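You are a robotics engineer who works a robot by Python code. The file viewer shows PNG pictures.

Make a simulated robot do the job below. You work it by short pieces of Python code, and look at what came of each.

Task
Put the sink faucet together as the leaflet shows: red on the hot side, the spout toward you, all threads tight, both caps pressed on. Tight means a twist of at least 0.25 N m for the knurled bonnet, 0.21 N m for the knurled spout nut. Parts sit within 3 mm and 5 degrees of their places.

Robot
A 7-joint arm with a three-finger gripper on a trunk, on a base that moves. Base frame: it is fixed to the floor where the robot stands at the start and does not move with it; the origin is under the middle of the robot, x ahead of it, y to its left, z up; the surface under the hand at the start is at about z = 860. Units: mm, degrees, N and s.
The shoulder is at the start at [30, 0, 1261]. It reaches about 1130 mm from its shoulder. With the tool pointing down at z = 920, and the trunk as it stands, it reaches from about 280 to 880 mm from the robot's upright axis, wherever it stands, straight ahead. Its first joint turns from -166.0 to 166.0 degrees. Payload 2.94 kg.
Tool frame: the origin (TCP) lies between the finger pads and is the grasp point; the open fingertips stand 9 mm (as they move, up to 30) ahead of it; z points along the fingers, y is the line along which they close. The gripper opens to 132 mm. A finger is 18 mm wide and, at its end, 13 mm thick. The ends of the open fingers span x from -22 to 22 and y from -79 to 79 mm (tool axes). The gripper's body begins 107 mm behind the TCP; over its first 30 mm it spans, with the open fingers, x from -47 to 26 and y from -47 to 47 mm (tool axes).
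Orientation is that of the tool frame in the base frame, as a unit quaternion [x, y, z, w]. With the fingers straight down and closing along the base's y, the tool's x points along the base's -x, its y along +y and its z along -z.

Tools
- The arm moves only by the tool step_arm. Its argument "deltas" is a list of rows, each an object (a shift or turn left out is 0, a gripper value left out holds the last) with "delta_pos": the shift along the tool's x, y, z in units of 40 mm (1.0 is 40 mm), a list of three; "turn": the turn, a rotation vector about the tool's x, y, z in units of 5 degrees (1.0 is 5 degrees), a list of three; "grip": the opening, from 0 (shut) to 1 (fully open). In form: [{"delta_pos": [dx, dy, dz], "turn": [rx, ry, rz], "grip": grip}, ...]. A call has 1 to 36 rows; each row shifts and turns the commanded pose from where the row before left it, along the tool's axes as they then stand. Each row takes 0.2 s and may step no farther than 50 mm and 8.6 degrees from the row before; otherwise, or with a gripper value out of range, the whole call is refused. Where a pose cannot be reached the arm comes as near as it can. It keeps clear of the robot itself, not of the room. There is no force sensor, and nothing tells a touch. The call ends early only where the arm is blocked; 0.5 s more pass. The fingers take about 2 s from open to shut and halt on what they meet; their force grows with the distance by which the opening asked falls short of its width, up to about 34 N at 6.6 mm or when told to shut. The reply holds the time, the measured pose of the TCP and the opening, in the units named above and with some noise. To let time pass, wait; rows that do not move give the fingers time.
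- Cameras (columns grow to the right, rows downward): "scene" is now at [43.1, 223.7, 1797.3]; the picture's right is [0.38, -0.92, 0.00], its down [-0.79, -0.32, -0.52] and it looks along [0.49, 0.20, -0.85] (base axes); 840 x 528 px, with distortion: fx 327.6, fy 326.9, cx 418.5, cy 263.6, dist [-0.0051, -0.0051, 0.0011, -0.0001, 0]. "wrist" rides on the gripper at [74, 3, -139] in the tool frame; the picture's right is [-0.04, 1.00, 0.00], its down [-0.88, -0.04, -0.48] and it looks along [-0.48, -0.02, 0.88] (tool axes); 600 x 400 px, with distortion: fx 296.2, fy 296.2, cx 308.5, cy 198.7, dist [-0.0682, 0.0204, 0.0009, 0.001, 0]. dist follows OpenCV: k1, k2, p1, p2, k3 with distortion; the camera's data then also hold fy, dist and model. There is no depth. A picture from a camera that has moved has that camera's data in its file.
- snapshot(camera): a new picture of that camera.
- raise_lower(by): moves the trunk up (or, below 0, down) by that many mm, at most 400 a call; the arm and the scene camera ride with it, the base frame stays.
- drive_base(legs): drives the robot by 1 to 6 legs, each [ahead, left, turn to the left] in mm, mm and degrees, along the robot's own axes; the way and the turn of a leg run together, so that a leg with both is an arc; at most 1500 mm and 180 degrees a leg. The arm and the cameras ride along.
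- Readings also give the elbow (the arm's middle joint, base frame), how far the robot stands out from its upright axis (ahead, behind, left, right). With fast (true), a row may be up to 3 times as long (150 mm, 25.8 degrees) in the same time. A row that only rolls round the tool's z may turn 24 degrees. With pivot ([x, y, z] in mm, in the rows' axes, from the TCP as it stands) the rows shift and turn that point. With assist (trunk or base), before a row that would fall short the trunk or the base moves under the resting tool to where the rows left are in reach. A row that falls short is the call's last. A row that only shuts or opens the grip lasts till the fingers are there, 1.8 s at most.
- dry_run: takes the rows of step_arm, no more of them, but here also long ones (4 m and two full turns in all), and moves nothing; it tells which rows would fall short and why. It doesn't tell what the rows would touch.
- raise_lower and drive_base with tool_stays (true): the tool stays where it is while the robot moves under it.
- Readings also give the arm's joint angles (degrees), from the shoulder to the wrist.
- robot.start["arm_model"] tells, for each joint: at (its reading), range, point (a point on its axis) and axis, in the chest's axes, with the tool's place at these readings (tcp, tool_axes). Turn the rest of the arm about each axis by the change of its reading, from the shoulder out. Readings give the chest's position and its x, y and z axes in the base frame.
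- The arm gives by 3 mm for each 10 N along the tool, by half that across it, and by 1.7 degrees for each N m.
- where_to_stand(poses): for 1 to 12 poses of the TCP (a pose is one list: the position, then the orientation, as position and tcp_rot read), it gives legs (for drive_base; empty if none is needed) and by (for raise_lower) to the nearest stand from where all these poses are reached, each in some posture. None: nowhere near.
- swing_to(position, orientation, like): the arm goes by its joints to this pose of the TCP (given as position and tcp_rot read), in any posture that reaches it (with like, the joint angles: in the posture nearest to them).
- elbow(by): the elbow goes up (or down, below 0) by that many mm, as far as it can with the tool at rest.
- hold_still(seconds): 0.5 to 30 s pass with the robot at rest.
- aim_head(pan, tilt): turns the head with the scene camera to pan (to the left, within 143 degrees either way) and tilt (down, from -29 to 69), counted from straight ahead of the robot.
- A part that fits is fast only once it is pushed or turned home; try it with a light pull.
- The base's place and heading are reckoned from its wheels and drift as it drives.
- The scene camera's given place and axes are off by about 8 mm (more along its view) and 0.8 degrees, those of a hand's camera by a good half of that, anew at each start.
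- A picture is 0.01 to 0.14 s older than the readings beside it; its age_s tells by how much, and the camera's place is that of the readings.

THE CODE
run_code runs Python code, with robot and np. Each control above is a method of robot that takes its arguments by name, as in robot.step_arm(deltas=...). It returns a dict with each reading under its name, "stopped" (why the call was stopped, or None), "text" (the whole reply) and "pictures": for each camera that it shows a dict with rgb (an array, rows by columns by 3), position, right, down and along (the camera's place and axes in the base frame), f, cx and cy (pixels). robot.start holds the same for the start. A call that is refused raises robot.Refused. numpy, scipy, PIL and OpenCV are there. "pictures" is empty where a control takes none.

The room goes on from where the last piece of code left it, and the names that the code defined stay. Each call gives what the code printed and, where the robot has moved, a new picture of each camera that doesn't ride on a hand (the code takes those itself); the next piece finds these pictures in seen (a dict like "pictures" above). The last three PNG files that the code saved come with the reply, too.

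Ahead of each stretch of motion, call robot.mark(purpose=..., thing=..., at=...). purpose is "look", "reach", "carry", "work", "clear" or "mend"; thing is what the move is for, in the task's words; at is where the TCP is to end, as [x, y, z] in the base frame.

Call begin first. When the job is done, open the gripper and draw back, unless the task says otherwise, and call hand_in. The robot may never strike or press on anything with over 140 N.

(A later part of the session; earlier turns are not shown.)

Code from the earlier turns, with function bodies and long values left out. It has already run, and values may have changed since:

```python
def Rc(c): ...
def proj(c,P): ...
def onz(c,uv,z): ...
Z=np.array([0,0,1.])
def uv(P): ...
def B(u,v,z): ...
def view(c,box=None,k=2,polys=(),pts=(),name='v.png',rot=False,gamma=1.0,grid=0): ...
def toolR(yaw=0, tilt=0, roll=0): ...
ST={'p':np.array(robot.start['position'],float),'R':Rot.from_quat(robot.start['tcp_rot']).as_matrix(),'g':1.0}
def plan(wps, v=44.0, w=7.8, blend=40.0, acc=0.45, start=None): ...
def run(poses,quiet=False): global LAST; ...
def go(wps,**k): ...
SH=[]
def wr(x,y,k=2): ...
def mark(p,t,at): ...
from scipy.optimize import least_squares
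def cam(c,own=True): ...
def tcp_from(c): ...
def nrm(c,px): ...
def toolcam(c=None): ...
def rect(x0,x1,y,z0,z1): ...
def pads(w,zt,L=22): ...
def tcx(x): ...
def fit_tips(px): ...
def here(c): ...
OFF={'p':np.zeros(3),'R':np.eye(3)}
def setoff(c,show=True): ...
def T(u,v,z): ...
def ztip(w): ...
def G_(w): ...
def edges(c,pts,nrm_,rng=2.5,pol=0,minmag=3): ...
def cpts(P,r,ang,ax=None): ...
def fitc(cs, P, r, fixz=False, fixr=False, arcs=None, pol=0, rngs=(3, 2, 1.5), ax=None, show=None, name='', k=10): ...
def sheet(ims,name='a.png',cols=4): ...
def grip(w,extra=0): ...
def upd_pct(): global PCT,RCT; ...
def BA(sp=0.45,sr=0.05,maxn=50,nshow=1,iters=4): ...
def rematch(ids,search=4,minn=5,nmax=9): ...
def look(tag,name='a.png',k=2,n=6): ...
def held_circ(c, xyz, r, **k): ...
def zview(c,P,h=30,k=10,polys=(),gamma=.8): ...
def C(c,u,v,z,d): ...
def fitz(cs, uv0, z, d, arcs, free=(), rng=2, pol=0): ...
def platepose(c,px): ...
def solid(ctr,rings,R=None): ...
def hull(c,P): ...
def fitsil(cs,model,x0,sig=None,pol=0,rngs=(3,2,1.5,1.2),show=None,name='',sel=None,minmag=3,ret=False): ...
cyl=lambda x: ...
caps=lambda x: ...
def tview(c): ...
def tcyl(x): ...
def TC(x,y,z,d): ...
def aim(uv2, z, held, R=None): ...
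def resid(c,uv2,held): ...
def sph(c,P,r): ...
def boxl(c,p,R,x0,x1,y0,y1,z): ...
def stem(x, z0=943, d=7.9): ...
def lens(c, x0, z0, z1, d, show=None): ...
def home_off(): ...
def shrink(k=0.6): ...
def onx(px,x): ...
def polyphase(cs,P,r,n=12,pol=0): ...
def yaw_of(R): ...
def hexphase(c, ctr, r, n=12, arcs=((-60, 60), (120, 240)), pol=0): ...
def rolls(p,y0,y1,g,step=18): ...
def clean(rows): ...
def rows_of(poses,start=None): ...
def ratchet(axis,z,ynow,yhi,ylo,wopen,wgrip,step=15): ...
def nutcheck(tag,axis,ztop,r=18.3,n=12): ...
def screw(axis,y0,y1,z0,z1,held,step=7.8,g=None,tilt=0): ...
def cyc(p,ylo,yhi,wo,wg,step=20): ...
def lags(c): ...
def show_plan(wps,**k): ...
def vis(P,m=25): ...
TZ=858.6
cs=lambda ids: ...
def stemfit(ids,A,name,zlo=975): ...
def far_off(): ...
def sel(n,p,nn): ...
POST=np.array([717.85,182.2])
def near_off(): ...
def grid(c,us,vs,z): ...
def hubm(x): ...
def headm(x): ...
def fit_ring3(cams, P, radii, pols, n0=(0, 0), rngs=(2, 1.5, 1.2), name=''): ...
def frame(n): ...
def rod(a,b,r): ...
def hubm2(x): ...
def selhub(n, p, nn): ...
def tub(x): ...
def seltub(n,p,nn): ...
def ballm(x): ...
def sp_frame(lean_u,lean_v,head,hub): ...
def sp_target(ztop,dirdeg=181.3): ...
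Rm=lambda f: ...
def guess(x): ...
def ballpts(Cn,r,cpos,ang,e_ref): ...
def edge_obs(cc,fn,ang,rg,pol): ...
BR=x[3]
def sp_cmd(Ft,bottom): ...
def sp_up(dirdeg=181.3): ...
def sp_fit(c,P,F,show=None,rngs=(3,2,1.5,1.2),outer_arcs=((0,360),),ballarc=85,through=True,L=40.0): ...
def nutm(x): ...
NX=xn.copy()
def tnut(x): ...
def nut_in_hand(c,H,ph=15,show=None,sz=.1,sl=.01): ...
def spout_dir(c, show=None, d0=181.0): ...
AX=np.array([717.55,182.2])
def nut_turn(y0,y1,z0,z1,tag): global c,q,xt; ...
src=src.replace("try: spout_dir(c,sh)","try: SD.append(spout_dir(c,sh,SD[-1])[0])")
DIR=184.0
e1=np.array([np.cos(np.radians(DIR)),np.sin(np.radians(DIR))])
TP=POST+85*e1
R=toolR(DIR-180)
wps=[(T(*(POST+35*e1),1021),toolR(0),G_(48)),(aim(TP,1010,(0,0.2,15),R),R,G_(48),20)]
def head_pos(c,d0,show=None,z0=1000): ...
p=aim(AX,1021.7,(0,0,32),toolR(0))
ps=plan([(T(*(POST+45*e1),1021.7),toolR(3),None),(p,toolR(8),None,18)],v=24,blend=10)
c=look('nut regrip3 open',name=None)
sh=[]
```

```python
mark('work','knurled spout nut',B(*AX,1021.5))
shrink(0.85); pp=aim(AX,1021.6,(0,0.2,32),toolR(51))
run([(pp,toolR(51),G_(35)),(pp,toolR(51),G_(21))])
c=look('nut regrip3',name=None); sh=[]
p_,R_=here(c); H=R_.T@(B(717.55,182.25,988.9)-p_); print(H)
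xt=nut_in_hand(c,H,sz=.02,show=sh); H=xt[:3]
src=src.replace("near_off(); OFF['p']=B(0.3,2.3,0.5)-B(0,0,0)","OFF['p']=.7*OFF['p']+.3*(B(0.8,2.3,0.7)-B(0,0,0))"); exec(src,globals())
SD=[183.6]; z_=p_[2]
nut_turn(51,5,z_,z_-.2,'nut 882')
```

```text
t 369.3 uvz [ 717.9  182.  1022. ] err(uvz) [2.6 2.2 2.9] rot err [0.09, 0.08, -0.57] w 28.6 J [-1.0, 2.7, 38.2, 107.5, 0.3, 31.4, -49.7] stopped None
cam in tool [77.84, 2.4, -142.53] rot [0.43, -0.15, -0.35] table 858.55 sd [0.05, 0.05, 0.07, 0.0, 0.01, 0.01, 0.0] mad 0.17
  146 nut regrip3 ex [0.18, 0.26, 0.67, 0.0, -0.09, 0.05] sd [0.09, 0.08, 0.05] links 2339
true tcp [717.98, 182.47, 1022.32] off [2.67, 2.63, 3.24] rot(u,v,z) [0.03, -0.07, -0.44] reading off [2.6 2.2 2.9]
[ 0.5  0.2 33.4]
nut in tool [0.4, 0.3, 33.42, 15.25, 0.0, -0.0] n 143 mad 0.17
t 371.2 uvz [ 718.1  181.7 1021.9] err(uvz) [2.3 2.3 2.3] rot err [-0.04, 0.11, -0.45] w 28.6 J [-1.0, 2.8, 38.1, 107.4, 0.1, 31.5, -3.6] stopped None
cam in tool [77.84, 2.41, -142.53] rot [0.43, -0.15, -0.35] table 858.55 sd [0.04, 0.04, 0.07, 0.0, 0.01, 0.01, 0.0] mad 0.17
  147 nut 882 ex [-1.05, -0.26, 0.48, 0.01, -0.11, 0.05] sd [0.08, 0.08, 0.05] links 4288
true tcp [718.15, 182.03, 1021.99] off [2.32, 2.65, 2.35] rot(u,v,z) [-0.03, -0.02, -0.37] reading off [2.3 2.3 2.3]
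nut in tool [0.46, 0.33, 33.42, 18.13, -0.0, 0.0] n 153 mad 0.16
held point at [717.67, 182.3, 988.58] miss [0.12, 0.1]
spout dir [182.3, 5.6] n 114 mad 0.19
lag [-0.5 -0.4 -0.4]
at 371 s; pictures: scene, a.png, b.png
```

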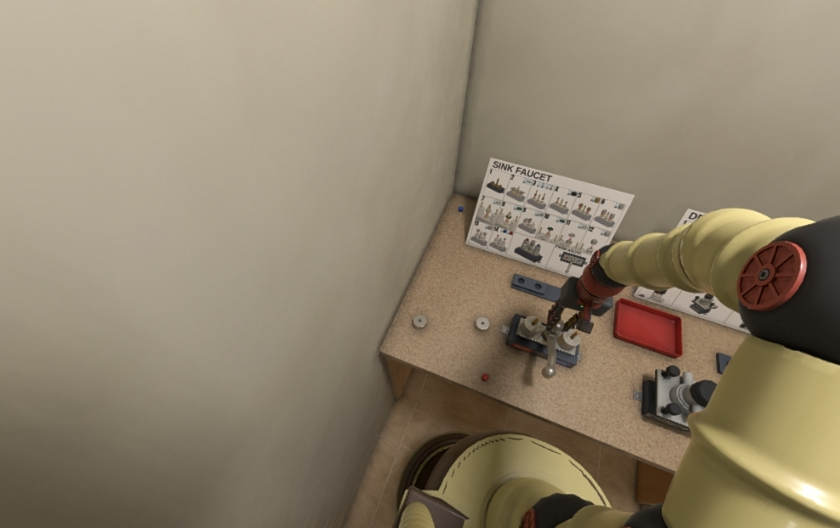

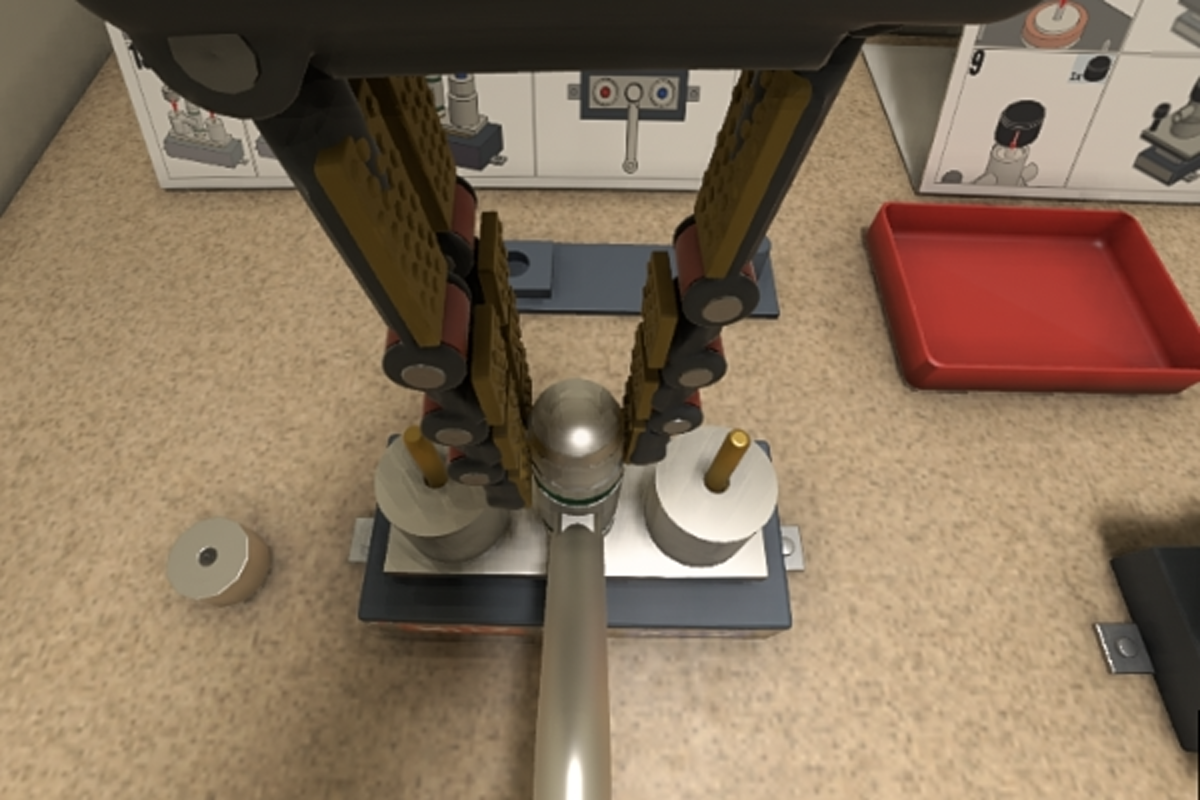

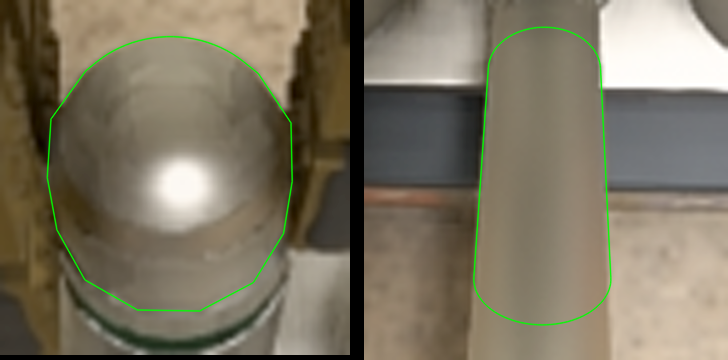

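```python
xt[3]=15
nut_turn(5,-45,z_-.2,z_-.4,'nut 932')
```

```text
t 373.1 uvz [ 718.1  181.7 1021.6] err(uvz) [2.3 2.5 1.5] rot err [0.01, 0.11, -0.14] w 28.6 J [-1.0, 2.9, 38.1, 107.3, 0.1, 31.7, 46.1] stopped None
cam in tool [77.84, 2.4, -142.53] rot [0.43, -0.15, -0.36] table 858.55 sd [0.04, 0.04, 0.07, 0.0, 0.01, 0.01, 0.0] mad 0.17
  148 nut 932 ex [-0.17, 0.2, -0.01, -0.03, -0.04, 0.15] sd [0.07, 0.08, 0.05] links 1814
true tcp [717.93, 181.69, 1021.7] off [2.18, 2.51, 1.64] rot(u,v,z) [-0.01, 0.1, -0.01] reading off [2.3 2.5 1.5]
nut in tool [0.49, 0.28, 33.42, 15.65, -0.0, 0.0] n 153 mad 0.15
held point at [717.72, 182.22, 988.29] miss [0.17, 0.02]
spout dir [181.16, 2.25] n 115 mad 0.16
lag [-0.1 -0.2 -0. ]
at 373 s; pictures: scene, a.png, b.png
```

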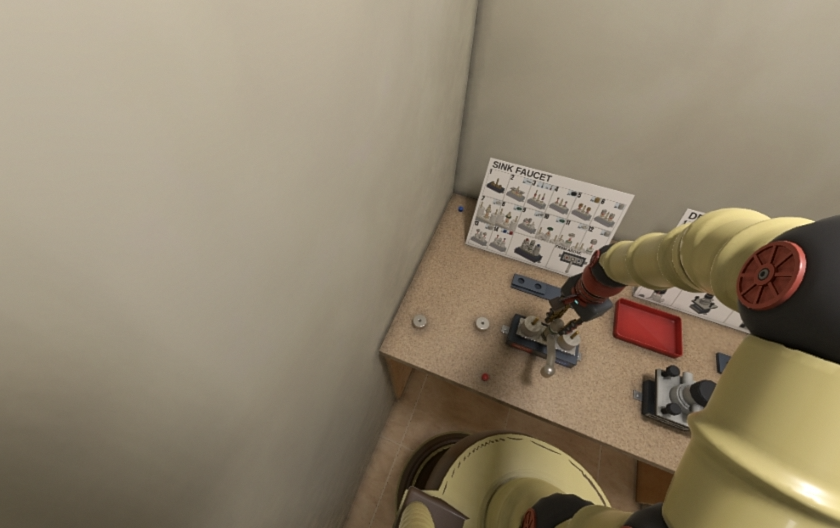

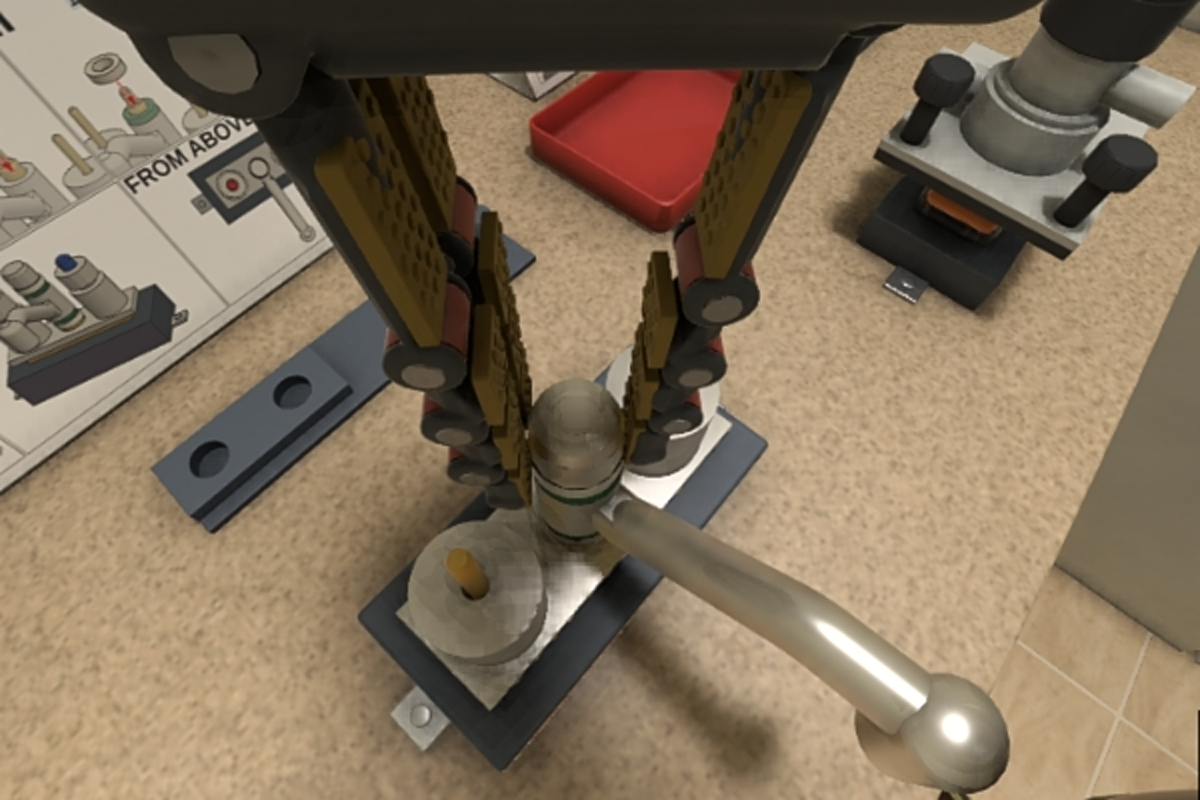

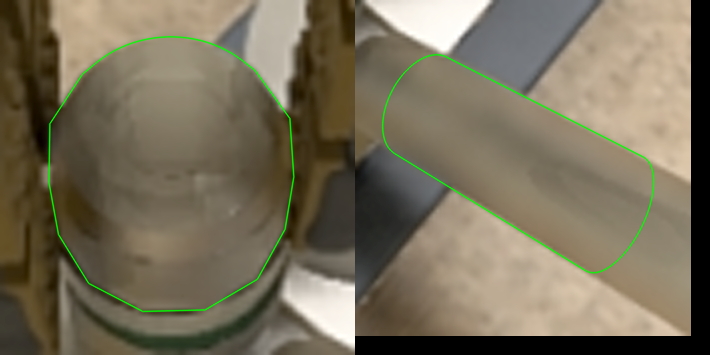

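```python
nut_turn(-45,-85,z_-.5,z_-.7,'nut 972')
```

```text
t 374.9 uvz [ 717.7  181.7 1021.4] err(uvz) [2.2 2.3 1.1] rot err [-0.2, 0.1, -0.34] w 28.6 J [-1.1, 2.8, 38.2, 107.3, -0.2, 31.7, 86.7] stopped None
cam in tool [77.84, 2.4, -142.53] rot [0.43, -0.15, -0.36] table 858.55 sd [0.04, 0.04, 0.07, 0.0, 0.01, 0.01, 0.0] mad 0.17
  149 nut 972 ex [-0.47, -0.26, 0.23, 0.02, -0.07, 0.08] sd [0.07, 0.07, 0.06] links 1815
true tcp [717.62, 181.66, 1021.6] off [2.04, 2.33, 1.34] rot(u,v,z) [-0.15, 0.15, -0.28] reading off [2.2 2.3 1.1]
nut in tool [0.51, 0.25, 33.42, 15.2, -0.0, 0.0] n 155 mad 0.13
held point at [717.74, 182.1, 988.18] miss [0.19, -0.1]
spout dir [180.15, 0.0] n 116 mad 0.13
lag [-0.3 -0.4 -0.3]
at 375 s; pictures: scene, a.png, b.png
```

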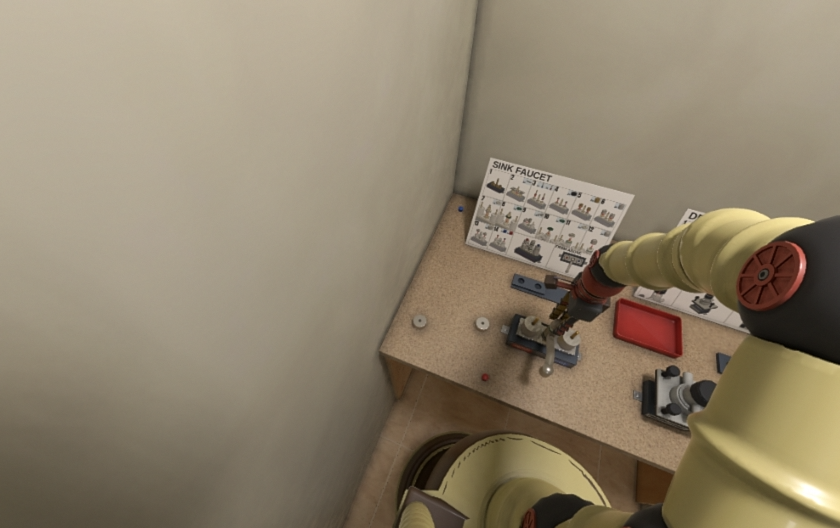

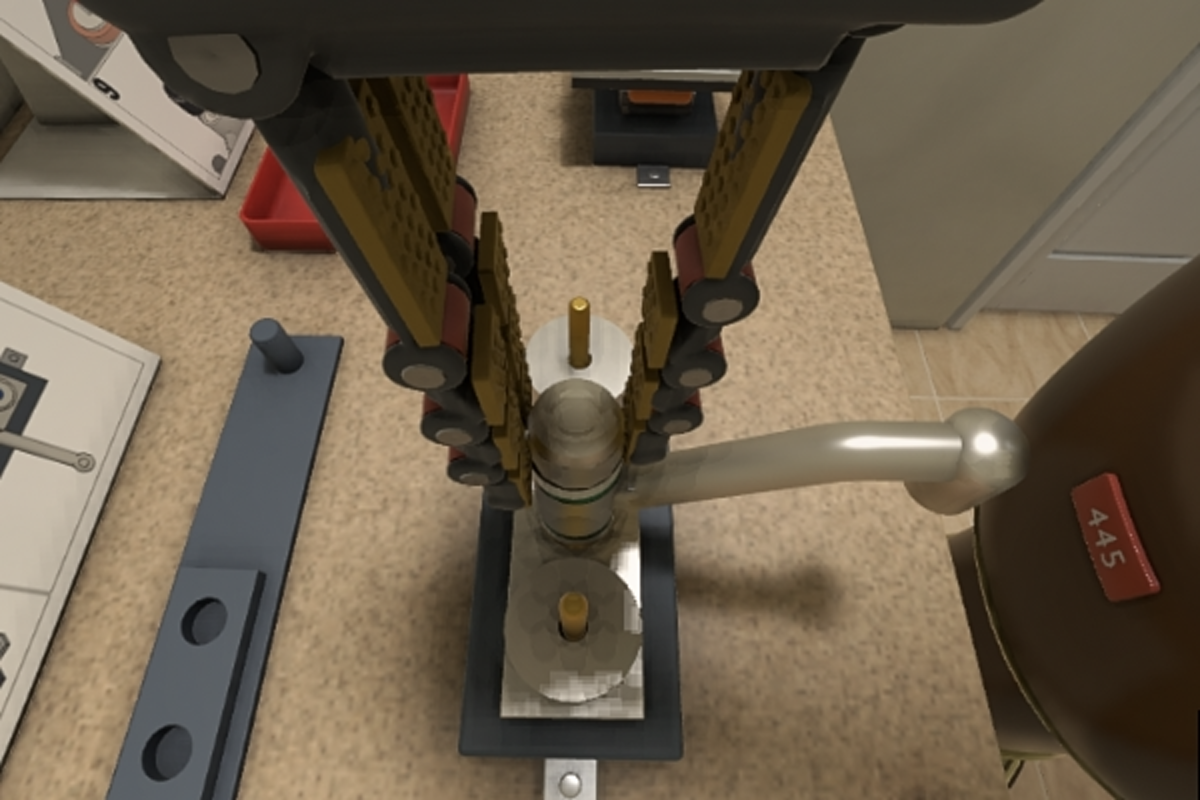

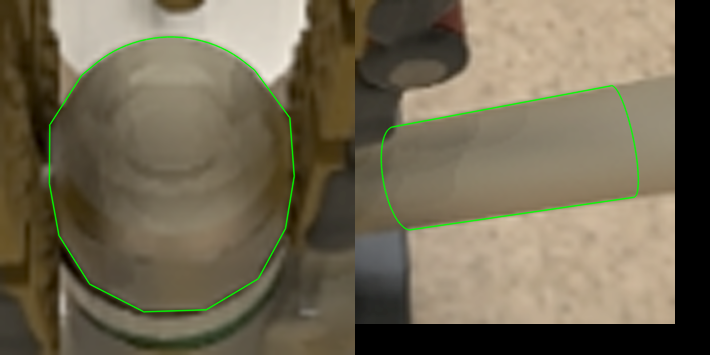

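```python
nut_turn(-85,-125,z_-.7,z_-.9,'nut 1012')
```

```text
t 376.5 uvz [ 716.2  182.2 1020.9] err(uvz) [0.7 2.3 0.6] rot err [-0.07, 0.25, -0.35] w 28.6 J [-1.1, 2.9, 38.1, 107.3, 0.1, 31.7, 126.3] stopped None
cam in tool [77.84, 2.41, -142.53] rot [0.43, -0.15, -0.36] table 858.55 sd [0.04, 0.04, 0.07, 0.0, 0.01, 0.01, 0.0] mad 0.17
  150 nut 1012 ex [0.04, 0.28, 0.09, 0.02, -0.01, 0.05] sd [0.09, 0.07, 0.05] links 1751
true tcp [717.24, 181.73, 1021.45] off [1.75, 1.93, 1.18] rot(u,v,z) [0.05, 0.21, -0.23] reading off [0.7 2.3 0.6]
nut in tool [0.49, 0.23, 33.42, 11.23, -0.0, -0.0] n 153 mad 0.18
held point at [717.59, 182.04, 988.03] miss [0.04, -0.16]
spout dir [182.63, -0.01] n 80 mad 0.47
lag [-0.3 -0.2 -0.2]
at 377 s; pictures: scene, a.png, b.png
```

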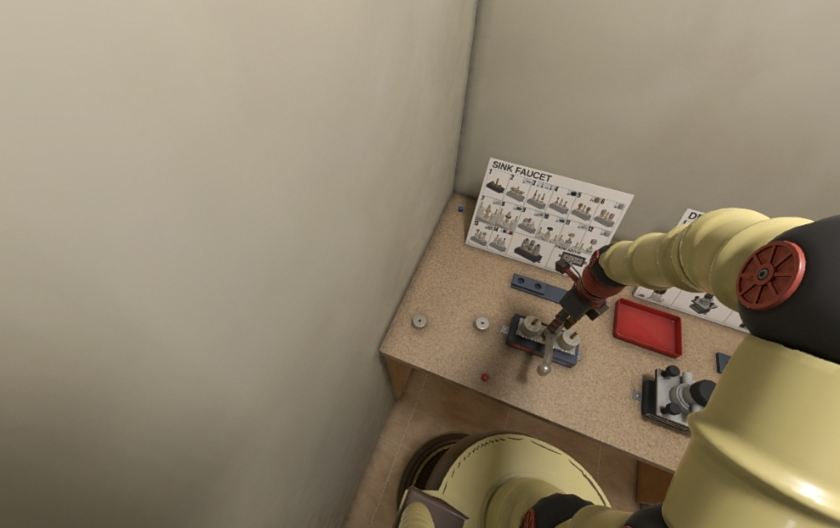

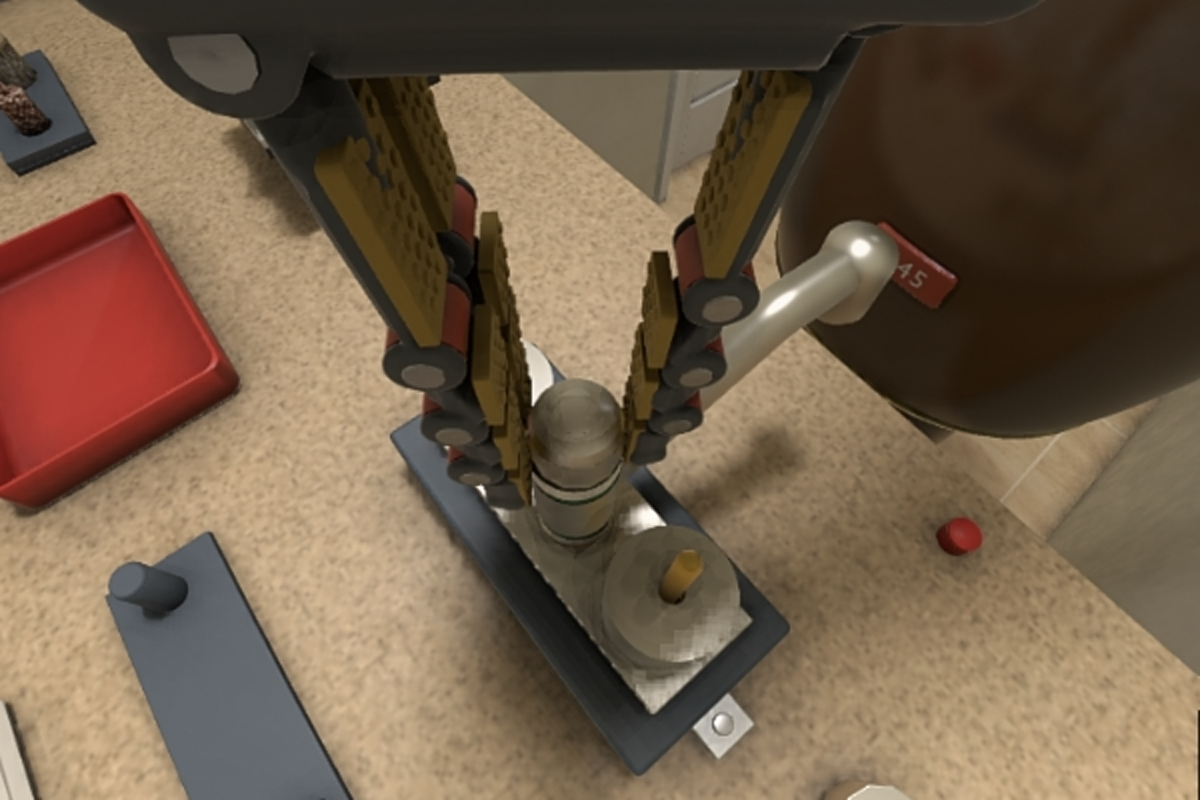

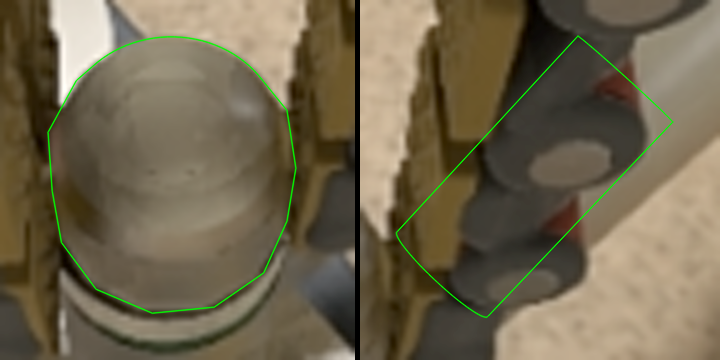

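```python
def head_pos(c,px=None,d0=None,show=None,z0=1001.5):
    cc=cam(c)
    if px is not None: x=onz(cc,wr(*px),z0); q=uv(x); d0=np.degrees(np.arctan2(q[1]-POST[1],q[0]-POST[0]))%360
    pos=lambda y:B(POST[0]+y[2]*np.cos(np.radians(y[0])),POST[1]+y[2]*np.sin(np.radians(y[0])),y[1])
    y=np.array([d0,z0,125.]); e=Z+0.3*(pos(y)-B(*POST,z0))/125
    for rg in (4,3,2,1.5):
        a,ed,nn=edge_obs(cc,lambda a:ballpts(pos(y),BR,cc['position'],a,e),np.radians(np.arange(-85,86,3.)),rg,0)
        y=least_squares(lambda y:np.r_[((proj(cc,ballpts(pos(y),BR,cc['position'],a,e))-ed)*nn).sum(1),(y[2]-125+(y[1]-1002)*.37)*3],y,loss='cauchy',f_scale=.3).x
    print(c['tag'],'head dir, z, radius',np.round(y,2))
    if show is not None: show.append(zview(cc,pos(y),35,5,[proj(cc,ballpts(pos(y),BR,cc['position'],np.linspace(0,6.3,60),e))]))
    return y
sh=[]
for i,px in ((136,(990,580)),(137,(875,275)),(138,(641,152)),(140,(168,440)),(148,(951,732)),(149,(986,447)),(150,(860,256))): head_pos(SH[i],px,show=sh)
sheet(sh,'a.png',4)
def nutcrop(c):
    o=view(c,(282,145,342,215),7,name=None)[::-1,::-1].astype(float); lo,hi=np.percentile(o,[8,90]); return np.clip((o-lo)/(hi-lo)*255,0,255).astype(np.uint8)
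sheet([nutcrop(SH[i]) for i in (147,148,149,150)],'b.png',4)
```

```text
nut 560 head dir, z, radius [ 180.  1000.6  123.7]
nut 612 head dir, z, radius [ 178.7 1006.   115.5]
nut 660 head dir, z, radius [ 180.4 1004.8  114.7]
nut 736 head dir, z, radius [ 181.5 1000.6  123. ]
nut 932 head dir, z, radius [ 180.3 1002.7  123.8]
nut 972 head dir, z, radius [ 178.4 1002.7  122.5]
nut 1012 head dir, z, radius [ 176.8 1000.3  125.6]
at 377 s; pictures: a.png, b.png
```

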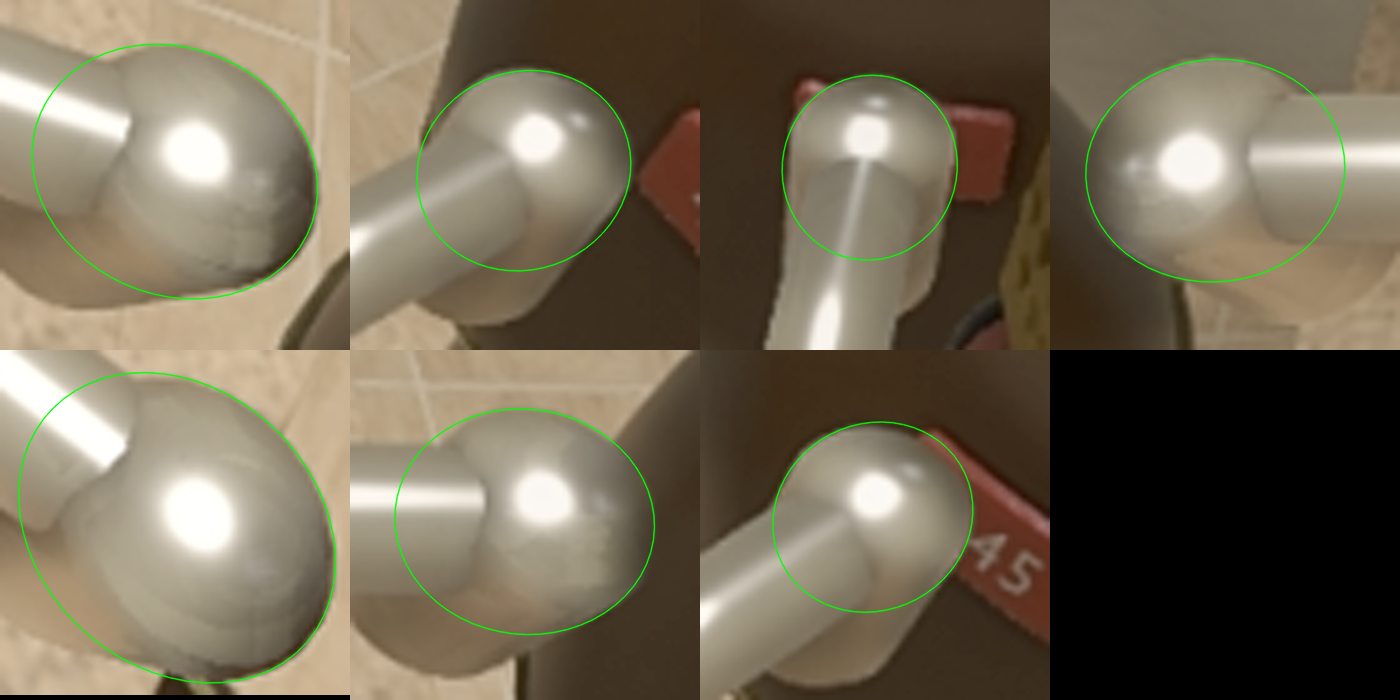

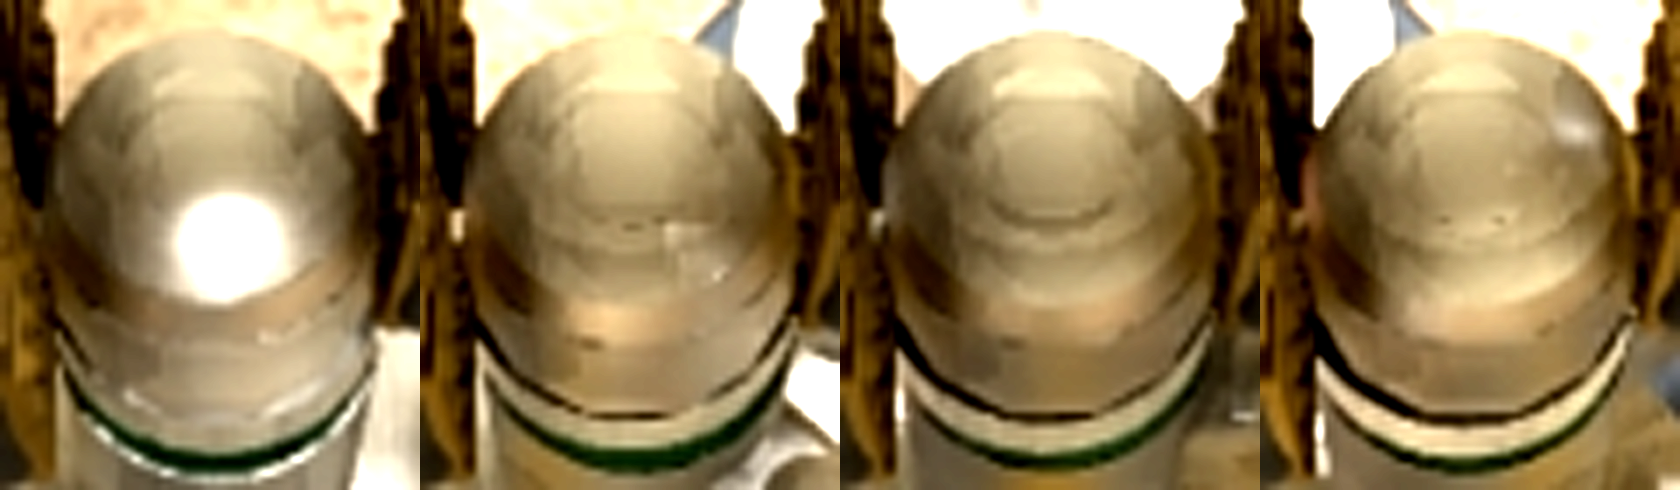

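```python
src2=src.replace("try: SD.append(spout_dir(c,sh,SD[-1])[0])","try: sh.append(nutcrop(c))"); exec(src2,globals())
xt[3]=15
nut_turn(-125,-165,z_-.9,z_-1.0,'nut 1052')
print(head_pos(c,d0=175.5))
```

```text
t 378.2 uvz [ 716.3  182.7 1020.7] err(uvz) [0.5 2.4 0.4] rot err [-0.24, 0.27, 0.07] w 28.6 J [-1.2, 3.0, 38.1, 107.2, -0.1, 31.9, 166.4] stopped None
cam in tool [77.85, 2.41, -142.54] rot [0.43, -0.15, -0.35] table 858.55 sd [0.04, 0.04, 0.07, 0.0, 0.01, 0.01, 0.0] mad 0.17
  151 nut 1052 ex [0.76, -0.22, 0.59, 0.02, -0.07, -0.03] sd [0.09, 0.08, 0.05] links 3486
true tcp [717.36, 182.3, 1021.28] off [1.62, 1.98, 1.0] rot(u,v,z) [-0.11, 0.35, 0.05] reading off [0.5 2.4 0.4]
nut in tool [0.2, 0.22, 33.42, 11.87, -0.0, -0.0] n 155 mad 0.15
held point at [717.41, 182.08, 987.86] miss [-0.14, -0.12]
lag [0.1 0.1 0.1]
nut 1052 head dir, z, radius [173.7 998.6 126.3]
[173.7 998.6 126.3]
at 378 s; pictures: scene, a.png, b.png
```

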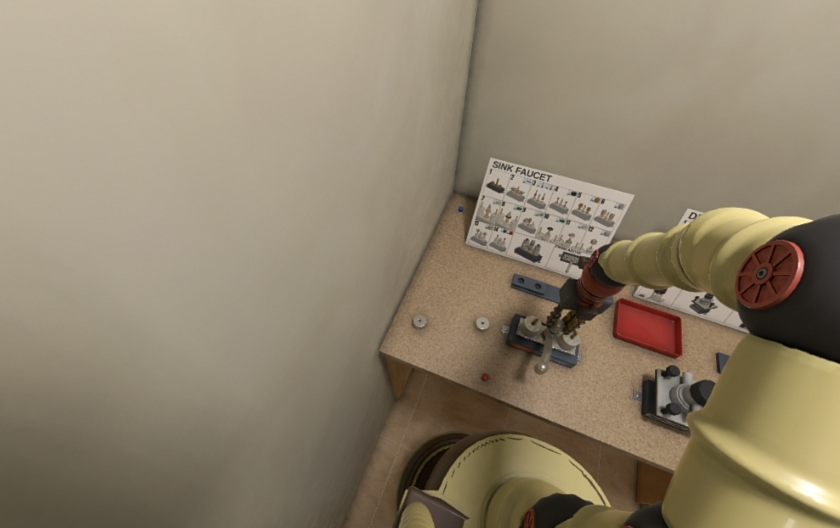

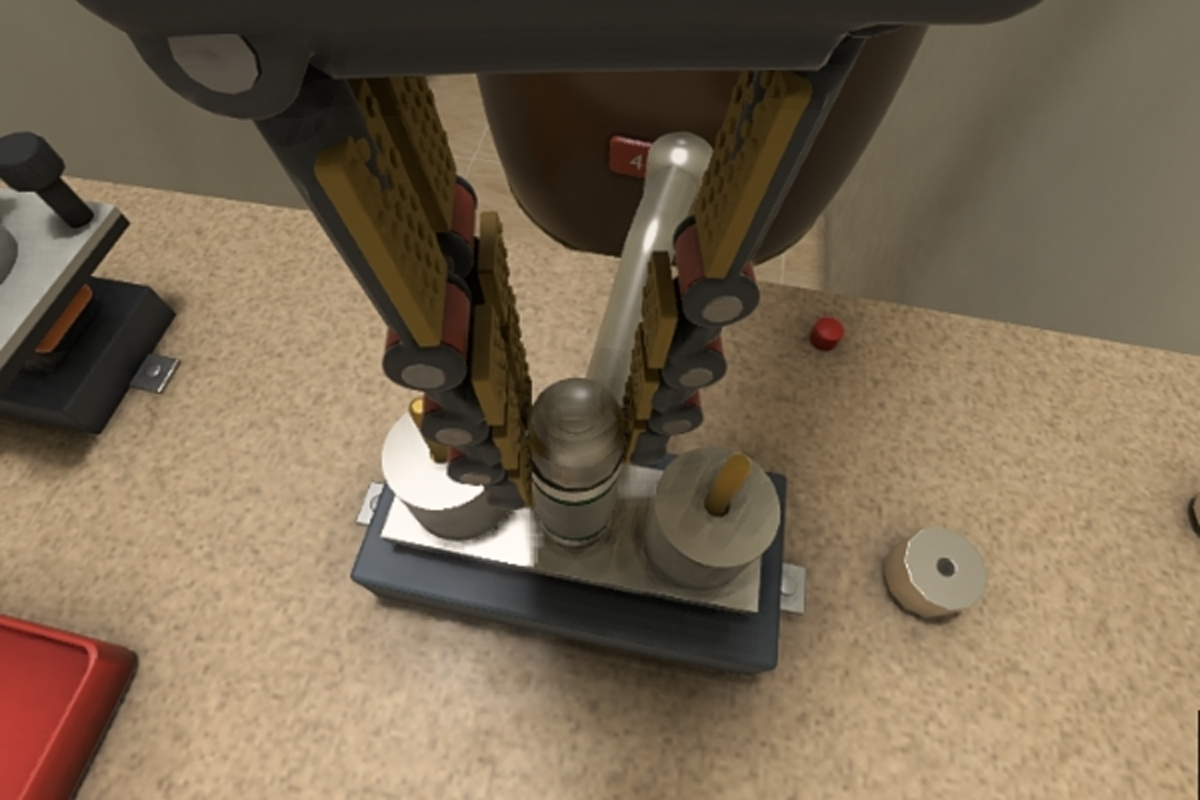

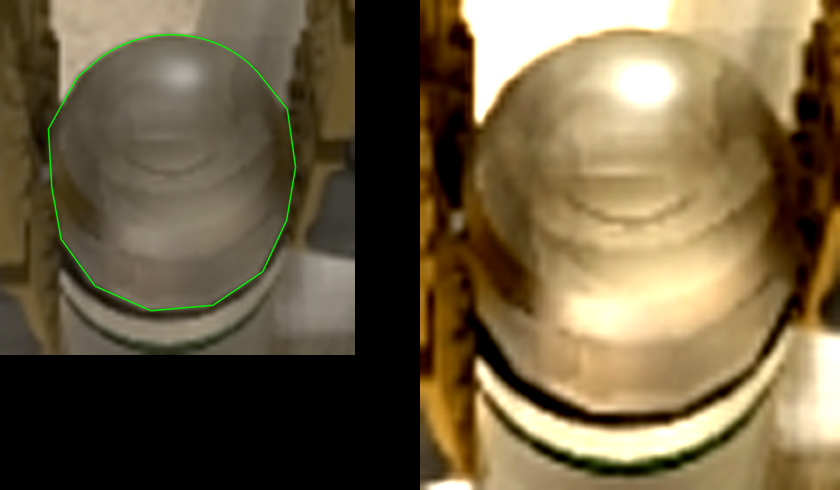

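```python
OFF['p']=B(1.4,2.3,1.0)-B(0,0,0)
p=aim(AX,1021.0,(0,0,32),toolR(0))
run([(ST['p'],toolR(-165),G_(37))]+[(p,toolR(-161),G_(37))]+rolls(p,-161,77,37,22)+[(p,toolR(77),G_(21))])
c=look('nut regrip4',name=None); sh=[]
p_,R_=here(c); H=R_.T@(B(717.55,182.2,987.86)-p_); print(H)
xt=nut_in_hand(c,H,sz=.02,show=sh); H=xt[:3]; z_=p_[2]; print(lags(c)); c_re=c
nut_turn(77,39,z_,z_-.15,'nut 1090'); head_pos(c,d0=172)
sheet([nutcrop(c_re),nutcrop(c)],'b.png')
```

```text
t 383.5 uvz [ 718.3  182.2 1022.6] err(uvz) [2.  2.3 2.6] rot err [-0.31, 0.36, -0.31] w 28.6 J [-1.1, 3.3, 37.7, 107.2, 0.0, 32.1, -75.5] stopped None
cam in tool [77.85, 2.42, -142.53] rot [0.43, -0.15, -0.36] table 858.55 sd [0.04, 0.04, 0.07, 0.0, 0.01, 0.01, 0.0] mad 0.17
  152 nut regrip4 ex [0.2, -0.44, -0.15, 0.04, -0.08, -0.0] sd [0.1, 0.08, 0.06] links 1666
true tcp [718.07, 182.28, 1022.79] off [1.73, 2.32, 2.79] rot(u,v,z) [-0.12, 0.38, -0.32] reading off [2.  2.3 2.6]
[ 0.1  0.3 34.9]
nut in tool [-0.05, 0.31, 34.93, 17.3, -0.0, 0.0] n 152 mad 0.18
(np.float64(-0.31), np.float64(-0.33), np.float64(-0.32))
t 385.2 uvz [ 718.4  182.1 1022.5] err(uvz) [1.9 2.4 2. ] rot err [-0.13, 0.19, 0.18] w 28.6 J [-1.1, 3.2, 37.7, 107.3, 0.0, 32.1, -38.1] stopped None
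cam in tool [77.85, 2.41, -142.53] rot [0.43, -0.15, -0.36] table 858.55 sd [0.04, 0.04, 0.07, 0.0, 0.01, 0.01, 0.0] mad 0.17
  153 nut 1090 ex [0.38, -0.66, 0.33, -0.07, 0.03, 0.14] sd [0.08, 0.08, 0.05] links 2529
true tcp [717.95, 182.08, 1022.76] off [1.46, 2.39, 2.29] rot(u,v,z) [-0.06, 0.38, 0.33] reading off [1.9 2.4 2. ]
nut in tool [-0.07, 0.33, 34.93, 17.98, 0.0, 0.0] n 152 mad 0.18
held point at [717.56, 182.35, 987.83] miss [0.01, 0.15]
lag [0.2 0.2 0.3]
nut 1090 head dir, z, radius [165.7 972.9 141.1]
at 385 s; pictures: scene, a.png, b.png
```

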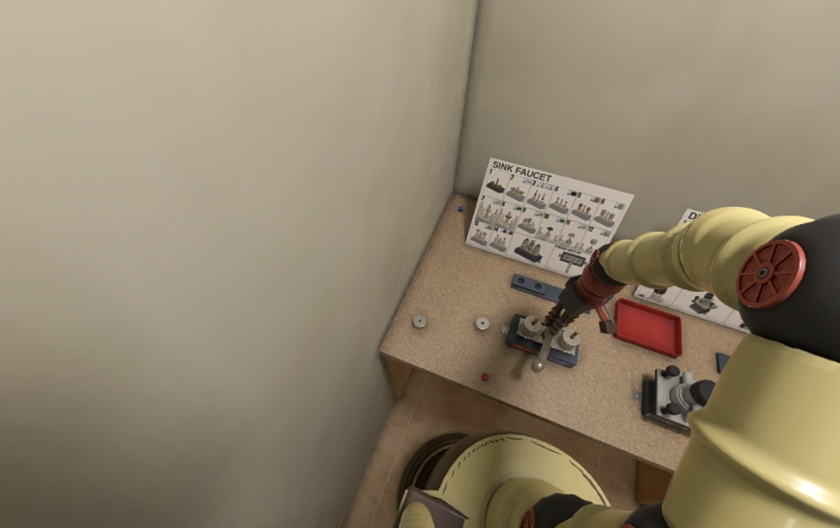

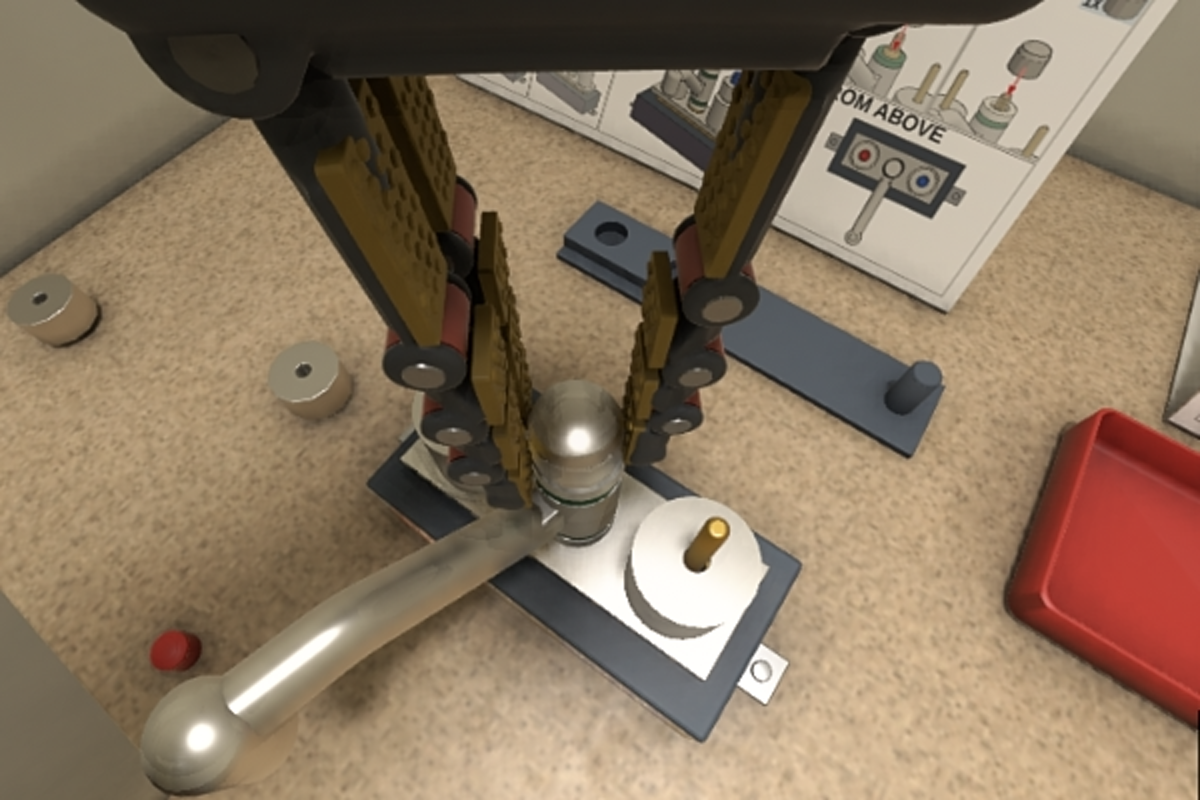

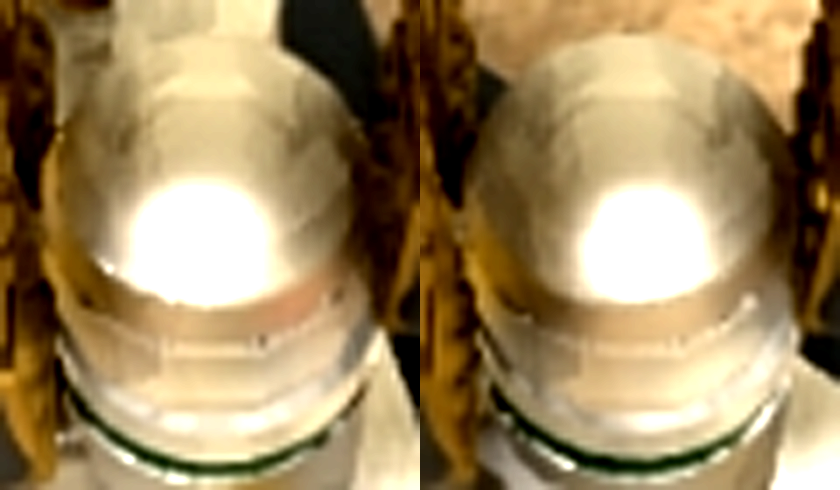

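```python
c_a=c; print(head_pos(c,px=(200,735)))
nut_turn(39,17,z_-.1,z_-.15,'nut 1112'); spout_dir(c,None,163)
sheet([nutcrop(c_re),nutcrop(c_a),nutcrop(c)],'b.png')
```

```text
nut 1090 head dir, z, radius [ 170.5 1005.7  122.8]
[ 170.5 1005.7  122.8]
t 386.3 uvz [ 717.9  182.  1022.6] err(uvz) [1.4 2.4 1.8] rot err [-0.25, 0.27, 0.74] w 28.6 J [-1.2, 3.1, 37.7, 107.4, -0.2, 32.0, -16.3] stopped None
cam in tool [77.85, 2.42, -142.53] rot [0.43, -0.15, -0.36] table 858.55 sd [0.04, 0.04, 0.07, 0.0, 0.01, 0.01, 0.0] mad 0.17
  154 nut 1112 ex [-0.23, 0.09, 0.64, -0.07, -0.03, 0.01] sd [0.08, 0.08, 0.05] links 3910
true tcp [717.52, 181.98, 1022.73] off [0.95, 2.41, 1.91] rot(u,v,z) [-0.15, 0.39, 0.74] reading off [1.4 2.4 1.8]
nut in tool [-0.4, 0.29, 34.93, 14.92, 0.0, 0.0] n 151 mad 0.16
held point at [717.57, 182.28, 987.8] miss [0.02, 0.08]
lag [0.7 0.7 0.7]
spout dir [167.43, 3.61] n 112 mad 0.19
at 386 s; pictures: scene, a.png, b.png
```

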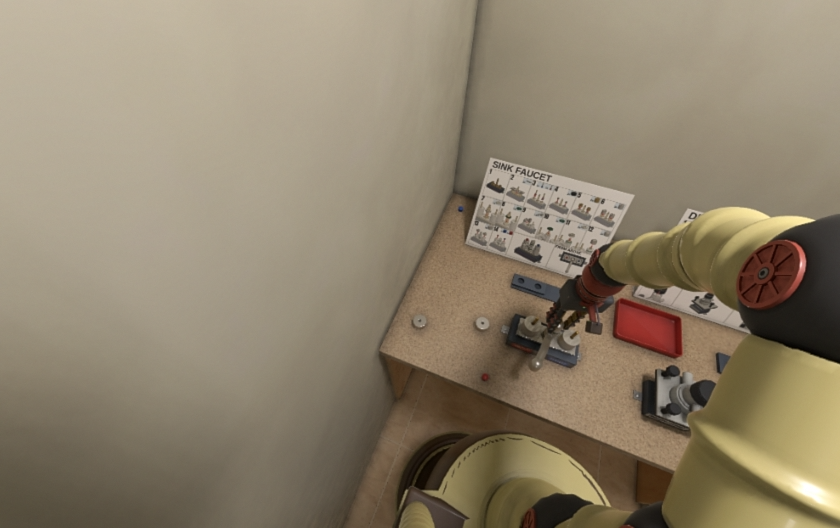

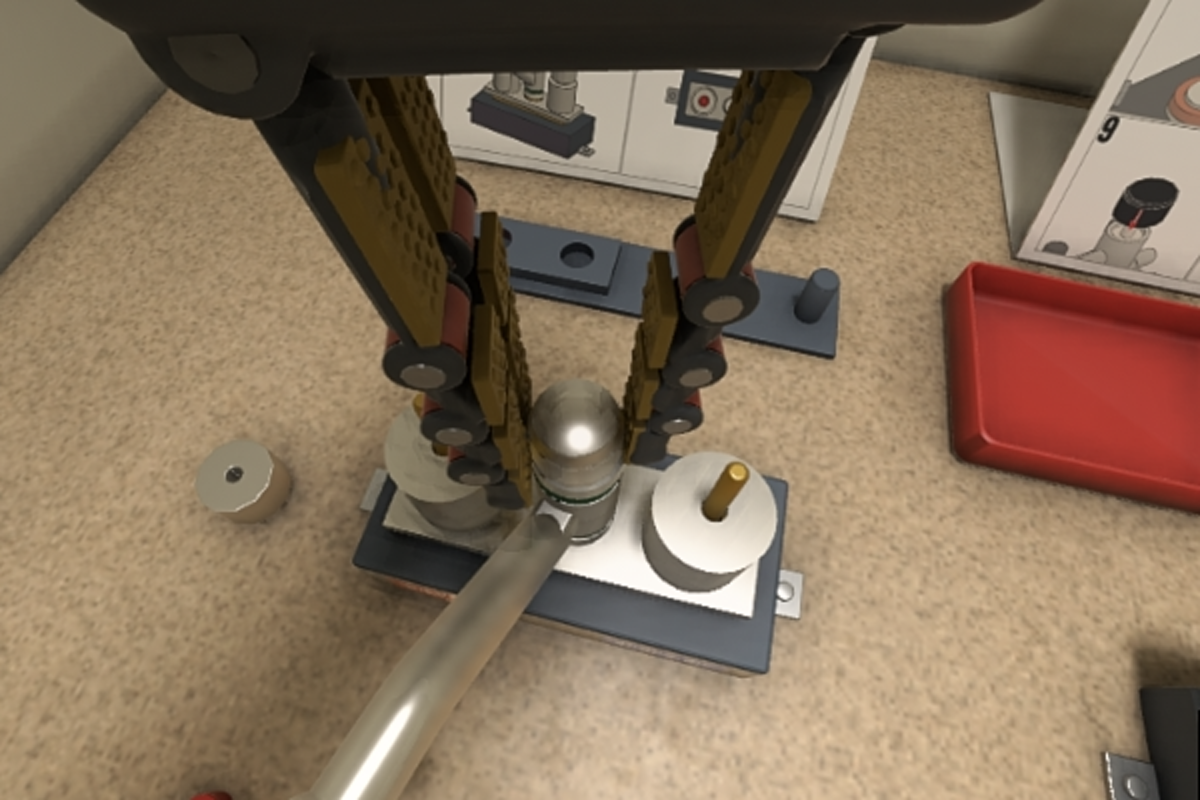

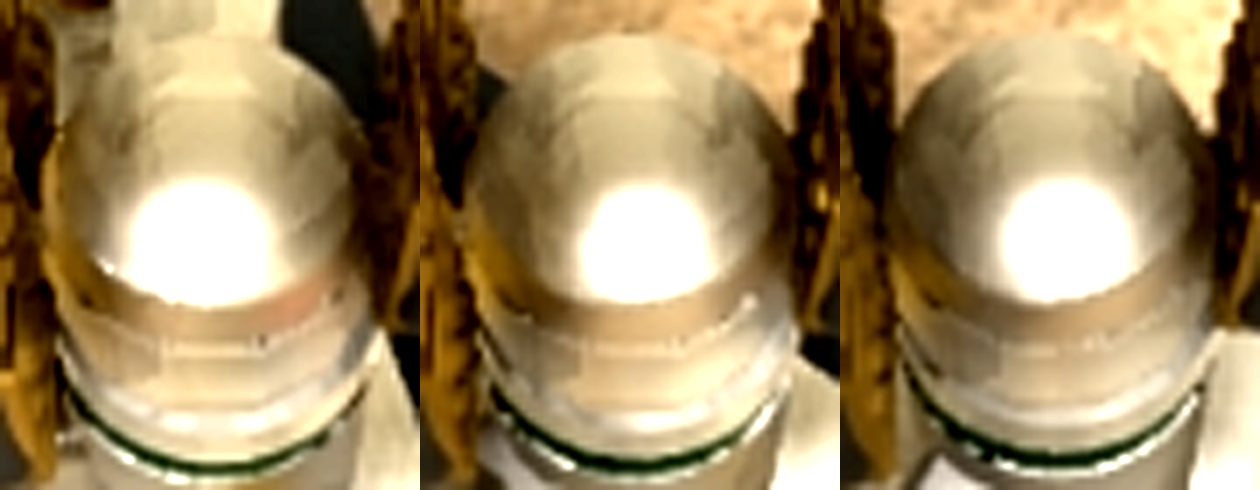

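```python
c_tight=c
E1=lambda d:np.array([np.cos(np.radians(d)),np.sin(np.radians(d))])
mark('mend','spout, dragged round by the nut',B(*(POST+85*E1(181.3)),1011))
grip(42)
c=look('nut released',name=None); print('free lag',lags(c))
xx=fitsil([cam(c)],lambda x:nutm(np.r_[x[:2],NX[2:4],x[2],NX[5:]])+Z*(987.8-TZ),[*AX,2],sig=[1,1,30],name='nut'); c_rel=c
OFF['p']=B(2.0,3.2,1.8)-B(0,0,0); d0=167.4; R=toolR(d0-180)
p=ST['p']
run(rolls(p,17,-8,42,18)+plan([(T(*(POST+35*E1(d0)),1021.5),R,None),(aim(POST+85*E1(d0),1011,(0,0.2,15),R),R,None,20)],v=22,blend=10,start=(p,toolR(-8),G_(42))))
c=look('at tube2',k=2); spout_dir(c,None,d0); c_t2=c
```

```text
t 387.2 uvz [ 720.8  182.  1024.7] err(uvz) [4.2 2.4 3.9] rot err [0.05, -0.1, -0.39] w 42.1 J [-1.0, 3.0, 37.6, 107.3, 0.1, 32.0, -15.6] stopped None
cam in tool [77.85, 2.41, -142.53] rot [0.43, -0.15, -0.36] table 858.55 sd [0.04, 0.04, 0.07, 0.0, 0.01, 0.01, 0.0] mad 0.17
  155 nut released ex [0.45, -0.55, 0.58, -0.02, 0.0, 0.02] sd [0.08, 0.07, 0.05] links 4191
true tcp [720.8, 181.81, 1024.97] off [4.24, 2.24, 4.14] rot(u,v,z) [-0.02, -0.01, -0.4] reading off [4.2 2.4 3.9]
free lag (np.float64(-0.39), np.float64(-0.44), np.float64(-0.4))
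nut [717.64, 182.31, 2.01] n 144 mad 0.15
t 389.3 uvz [ 637.2  200.5 1012.2] err(uvz) [4.4 3.1 3. ] rot err [0.04, -0.23, -0.46] w 42.1 J [-4.3, -5.2, 41.1, 118.5, -0.6, 25.3, 17.9] stopped None
cam in tool [77.85, 2.41, -142.53] rot [0.43, -0.15, -0.36] table 858.55 sd [0.04, 0.04, 0.07, 0.0, 0.01, 0.01, 0.0] mad 0.17
  156 at tube2 ex [0.46, 0.25, 0.09, -0.1, -0.07, 0.04] sd [0.08, 0.07, 0.05] links 4219
true tcp [636.8, 199.96, 1011.97] off [3.95, 2.61, 2.77] rot(u,v,z) [-0.32, -0.21, -0.4] reading off [4.4 3.1 3. ]
spout dir [166.87, 0.0] n 33 mad 0.08
at 389 s; pictures: scene, a.png
```

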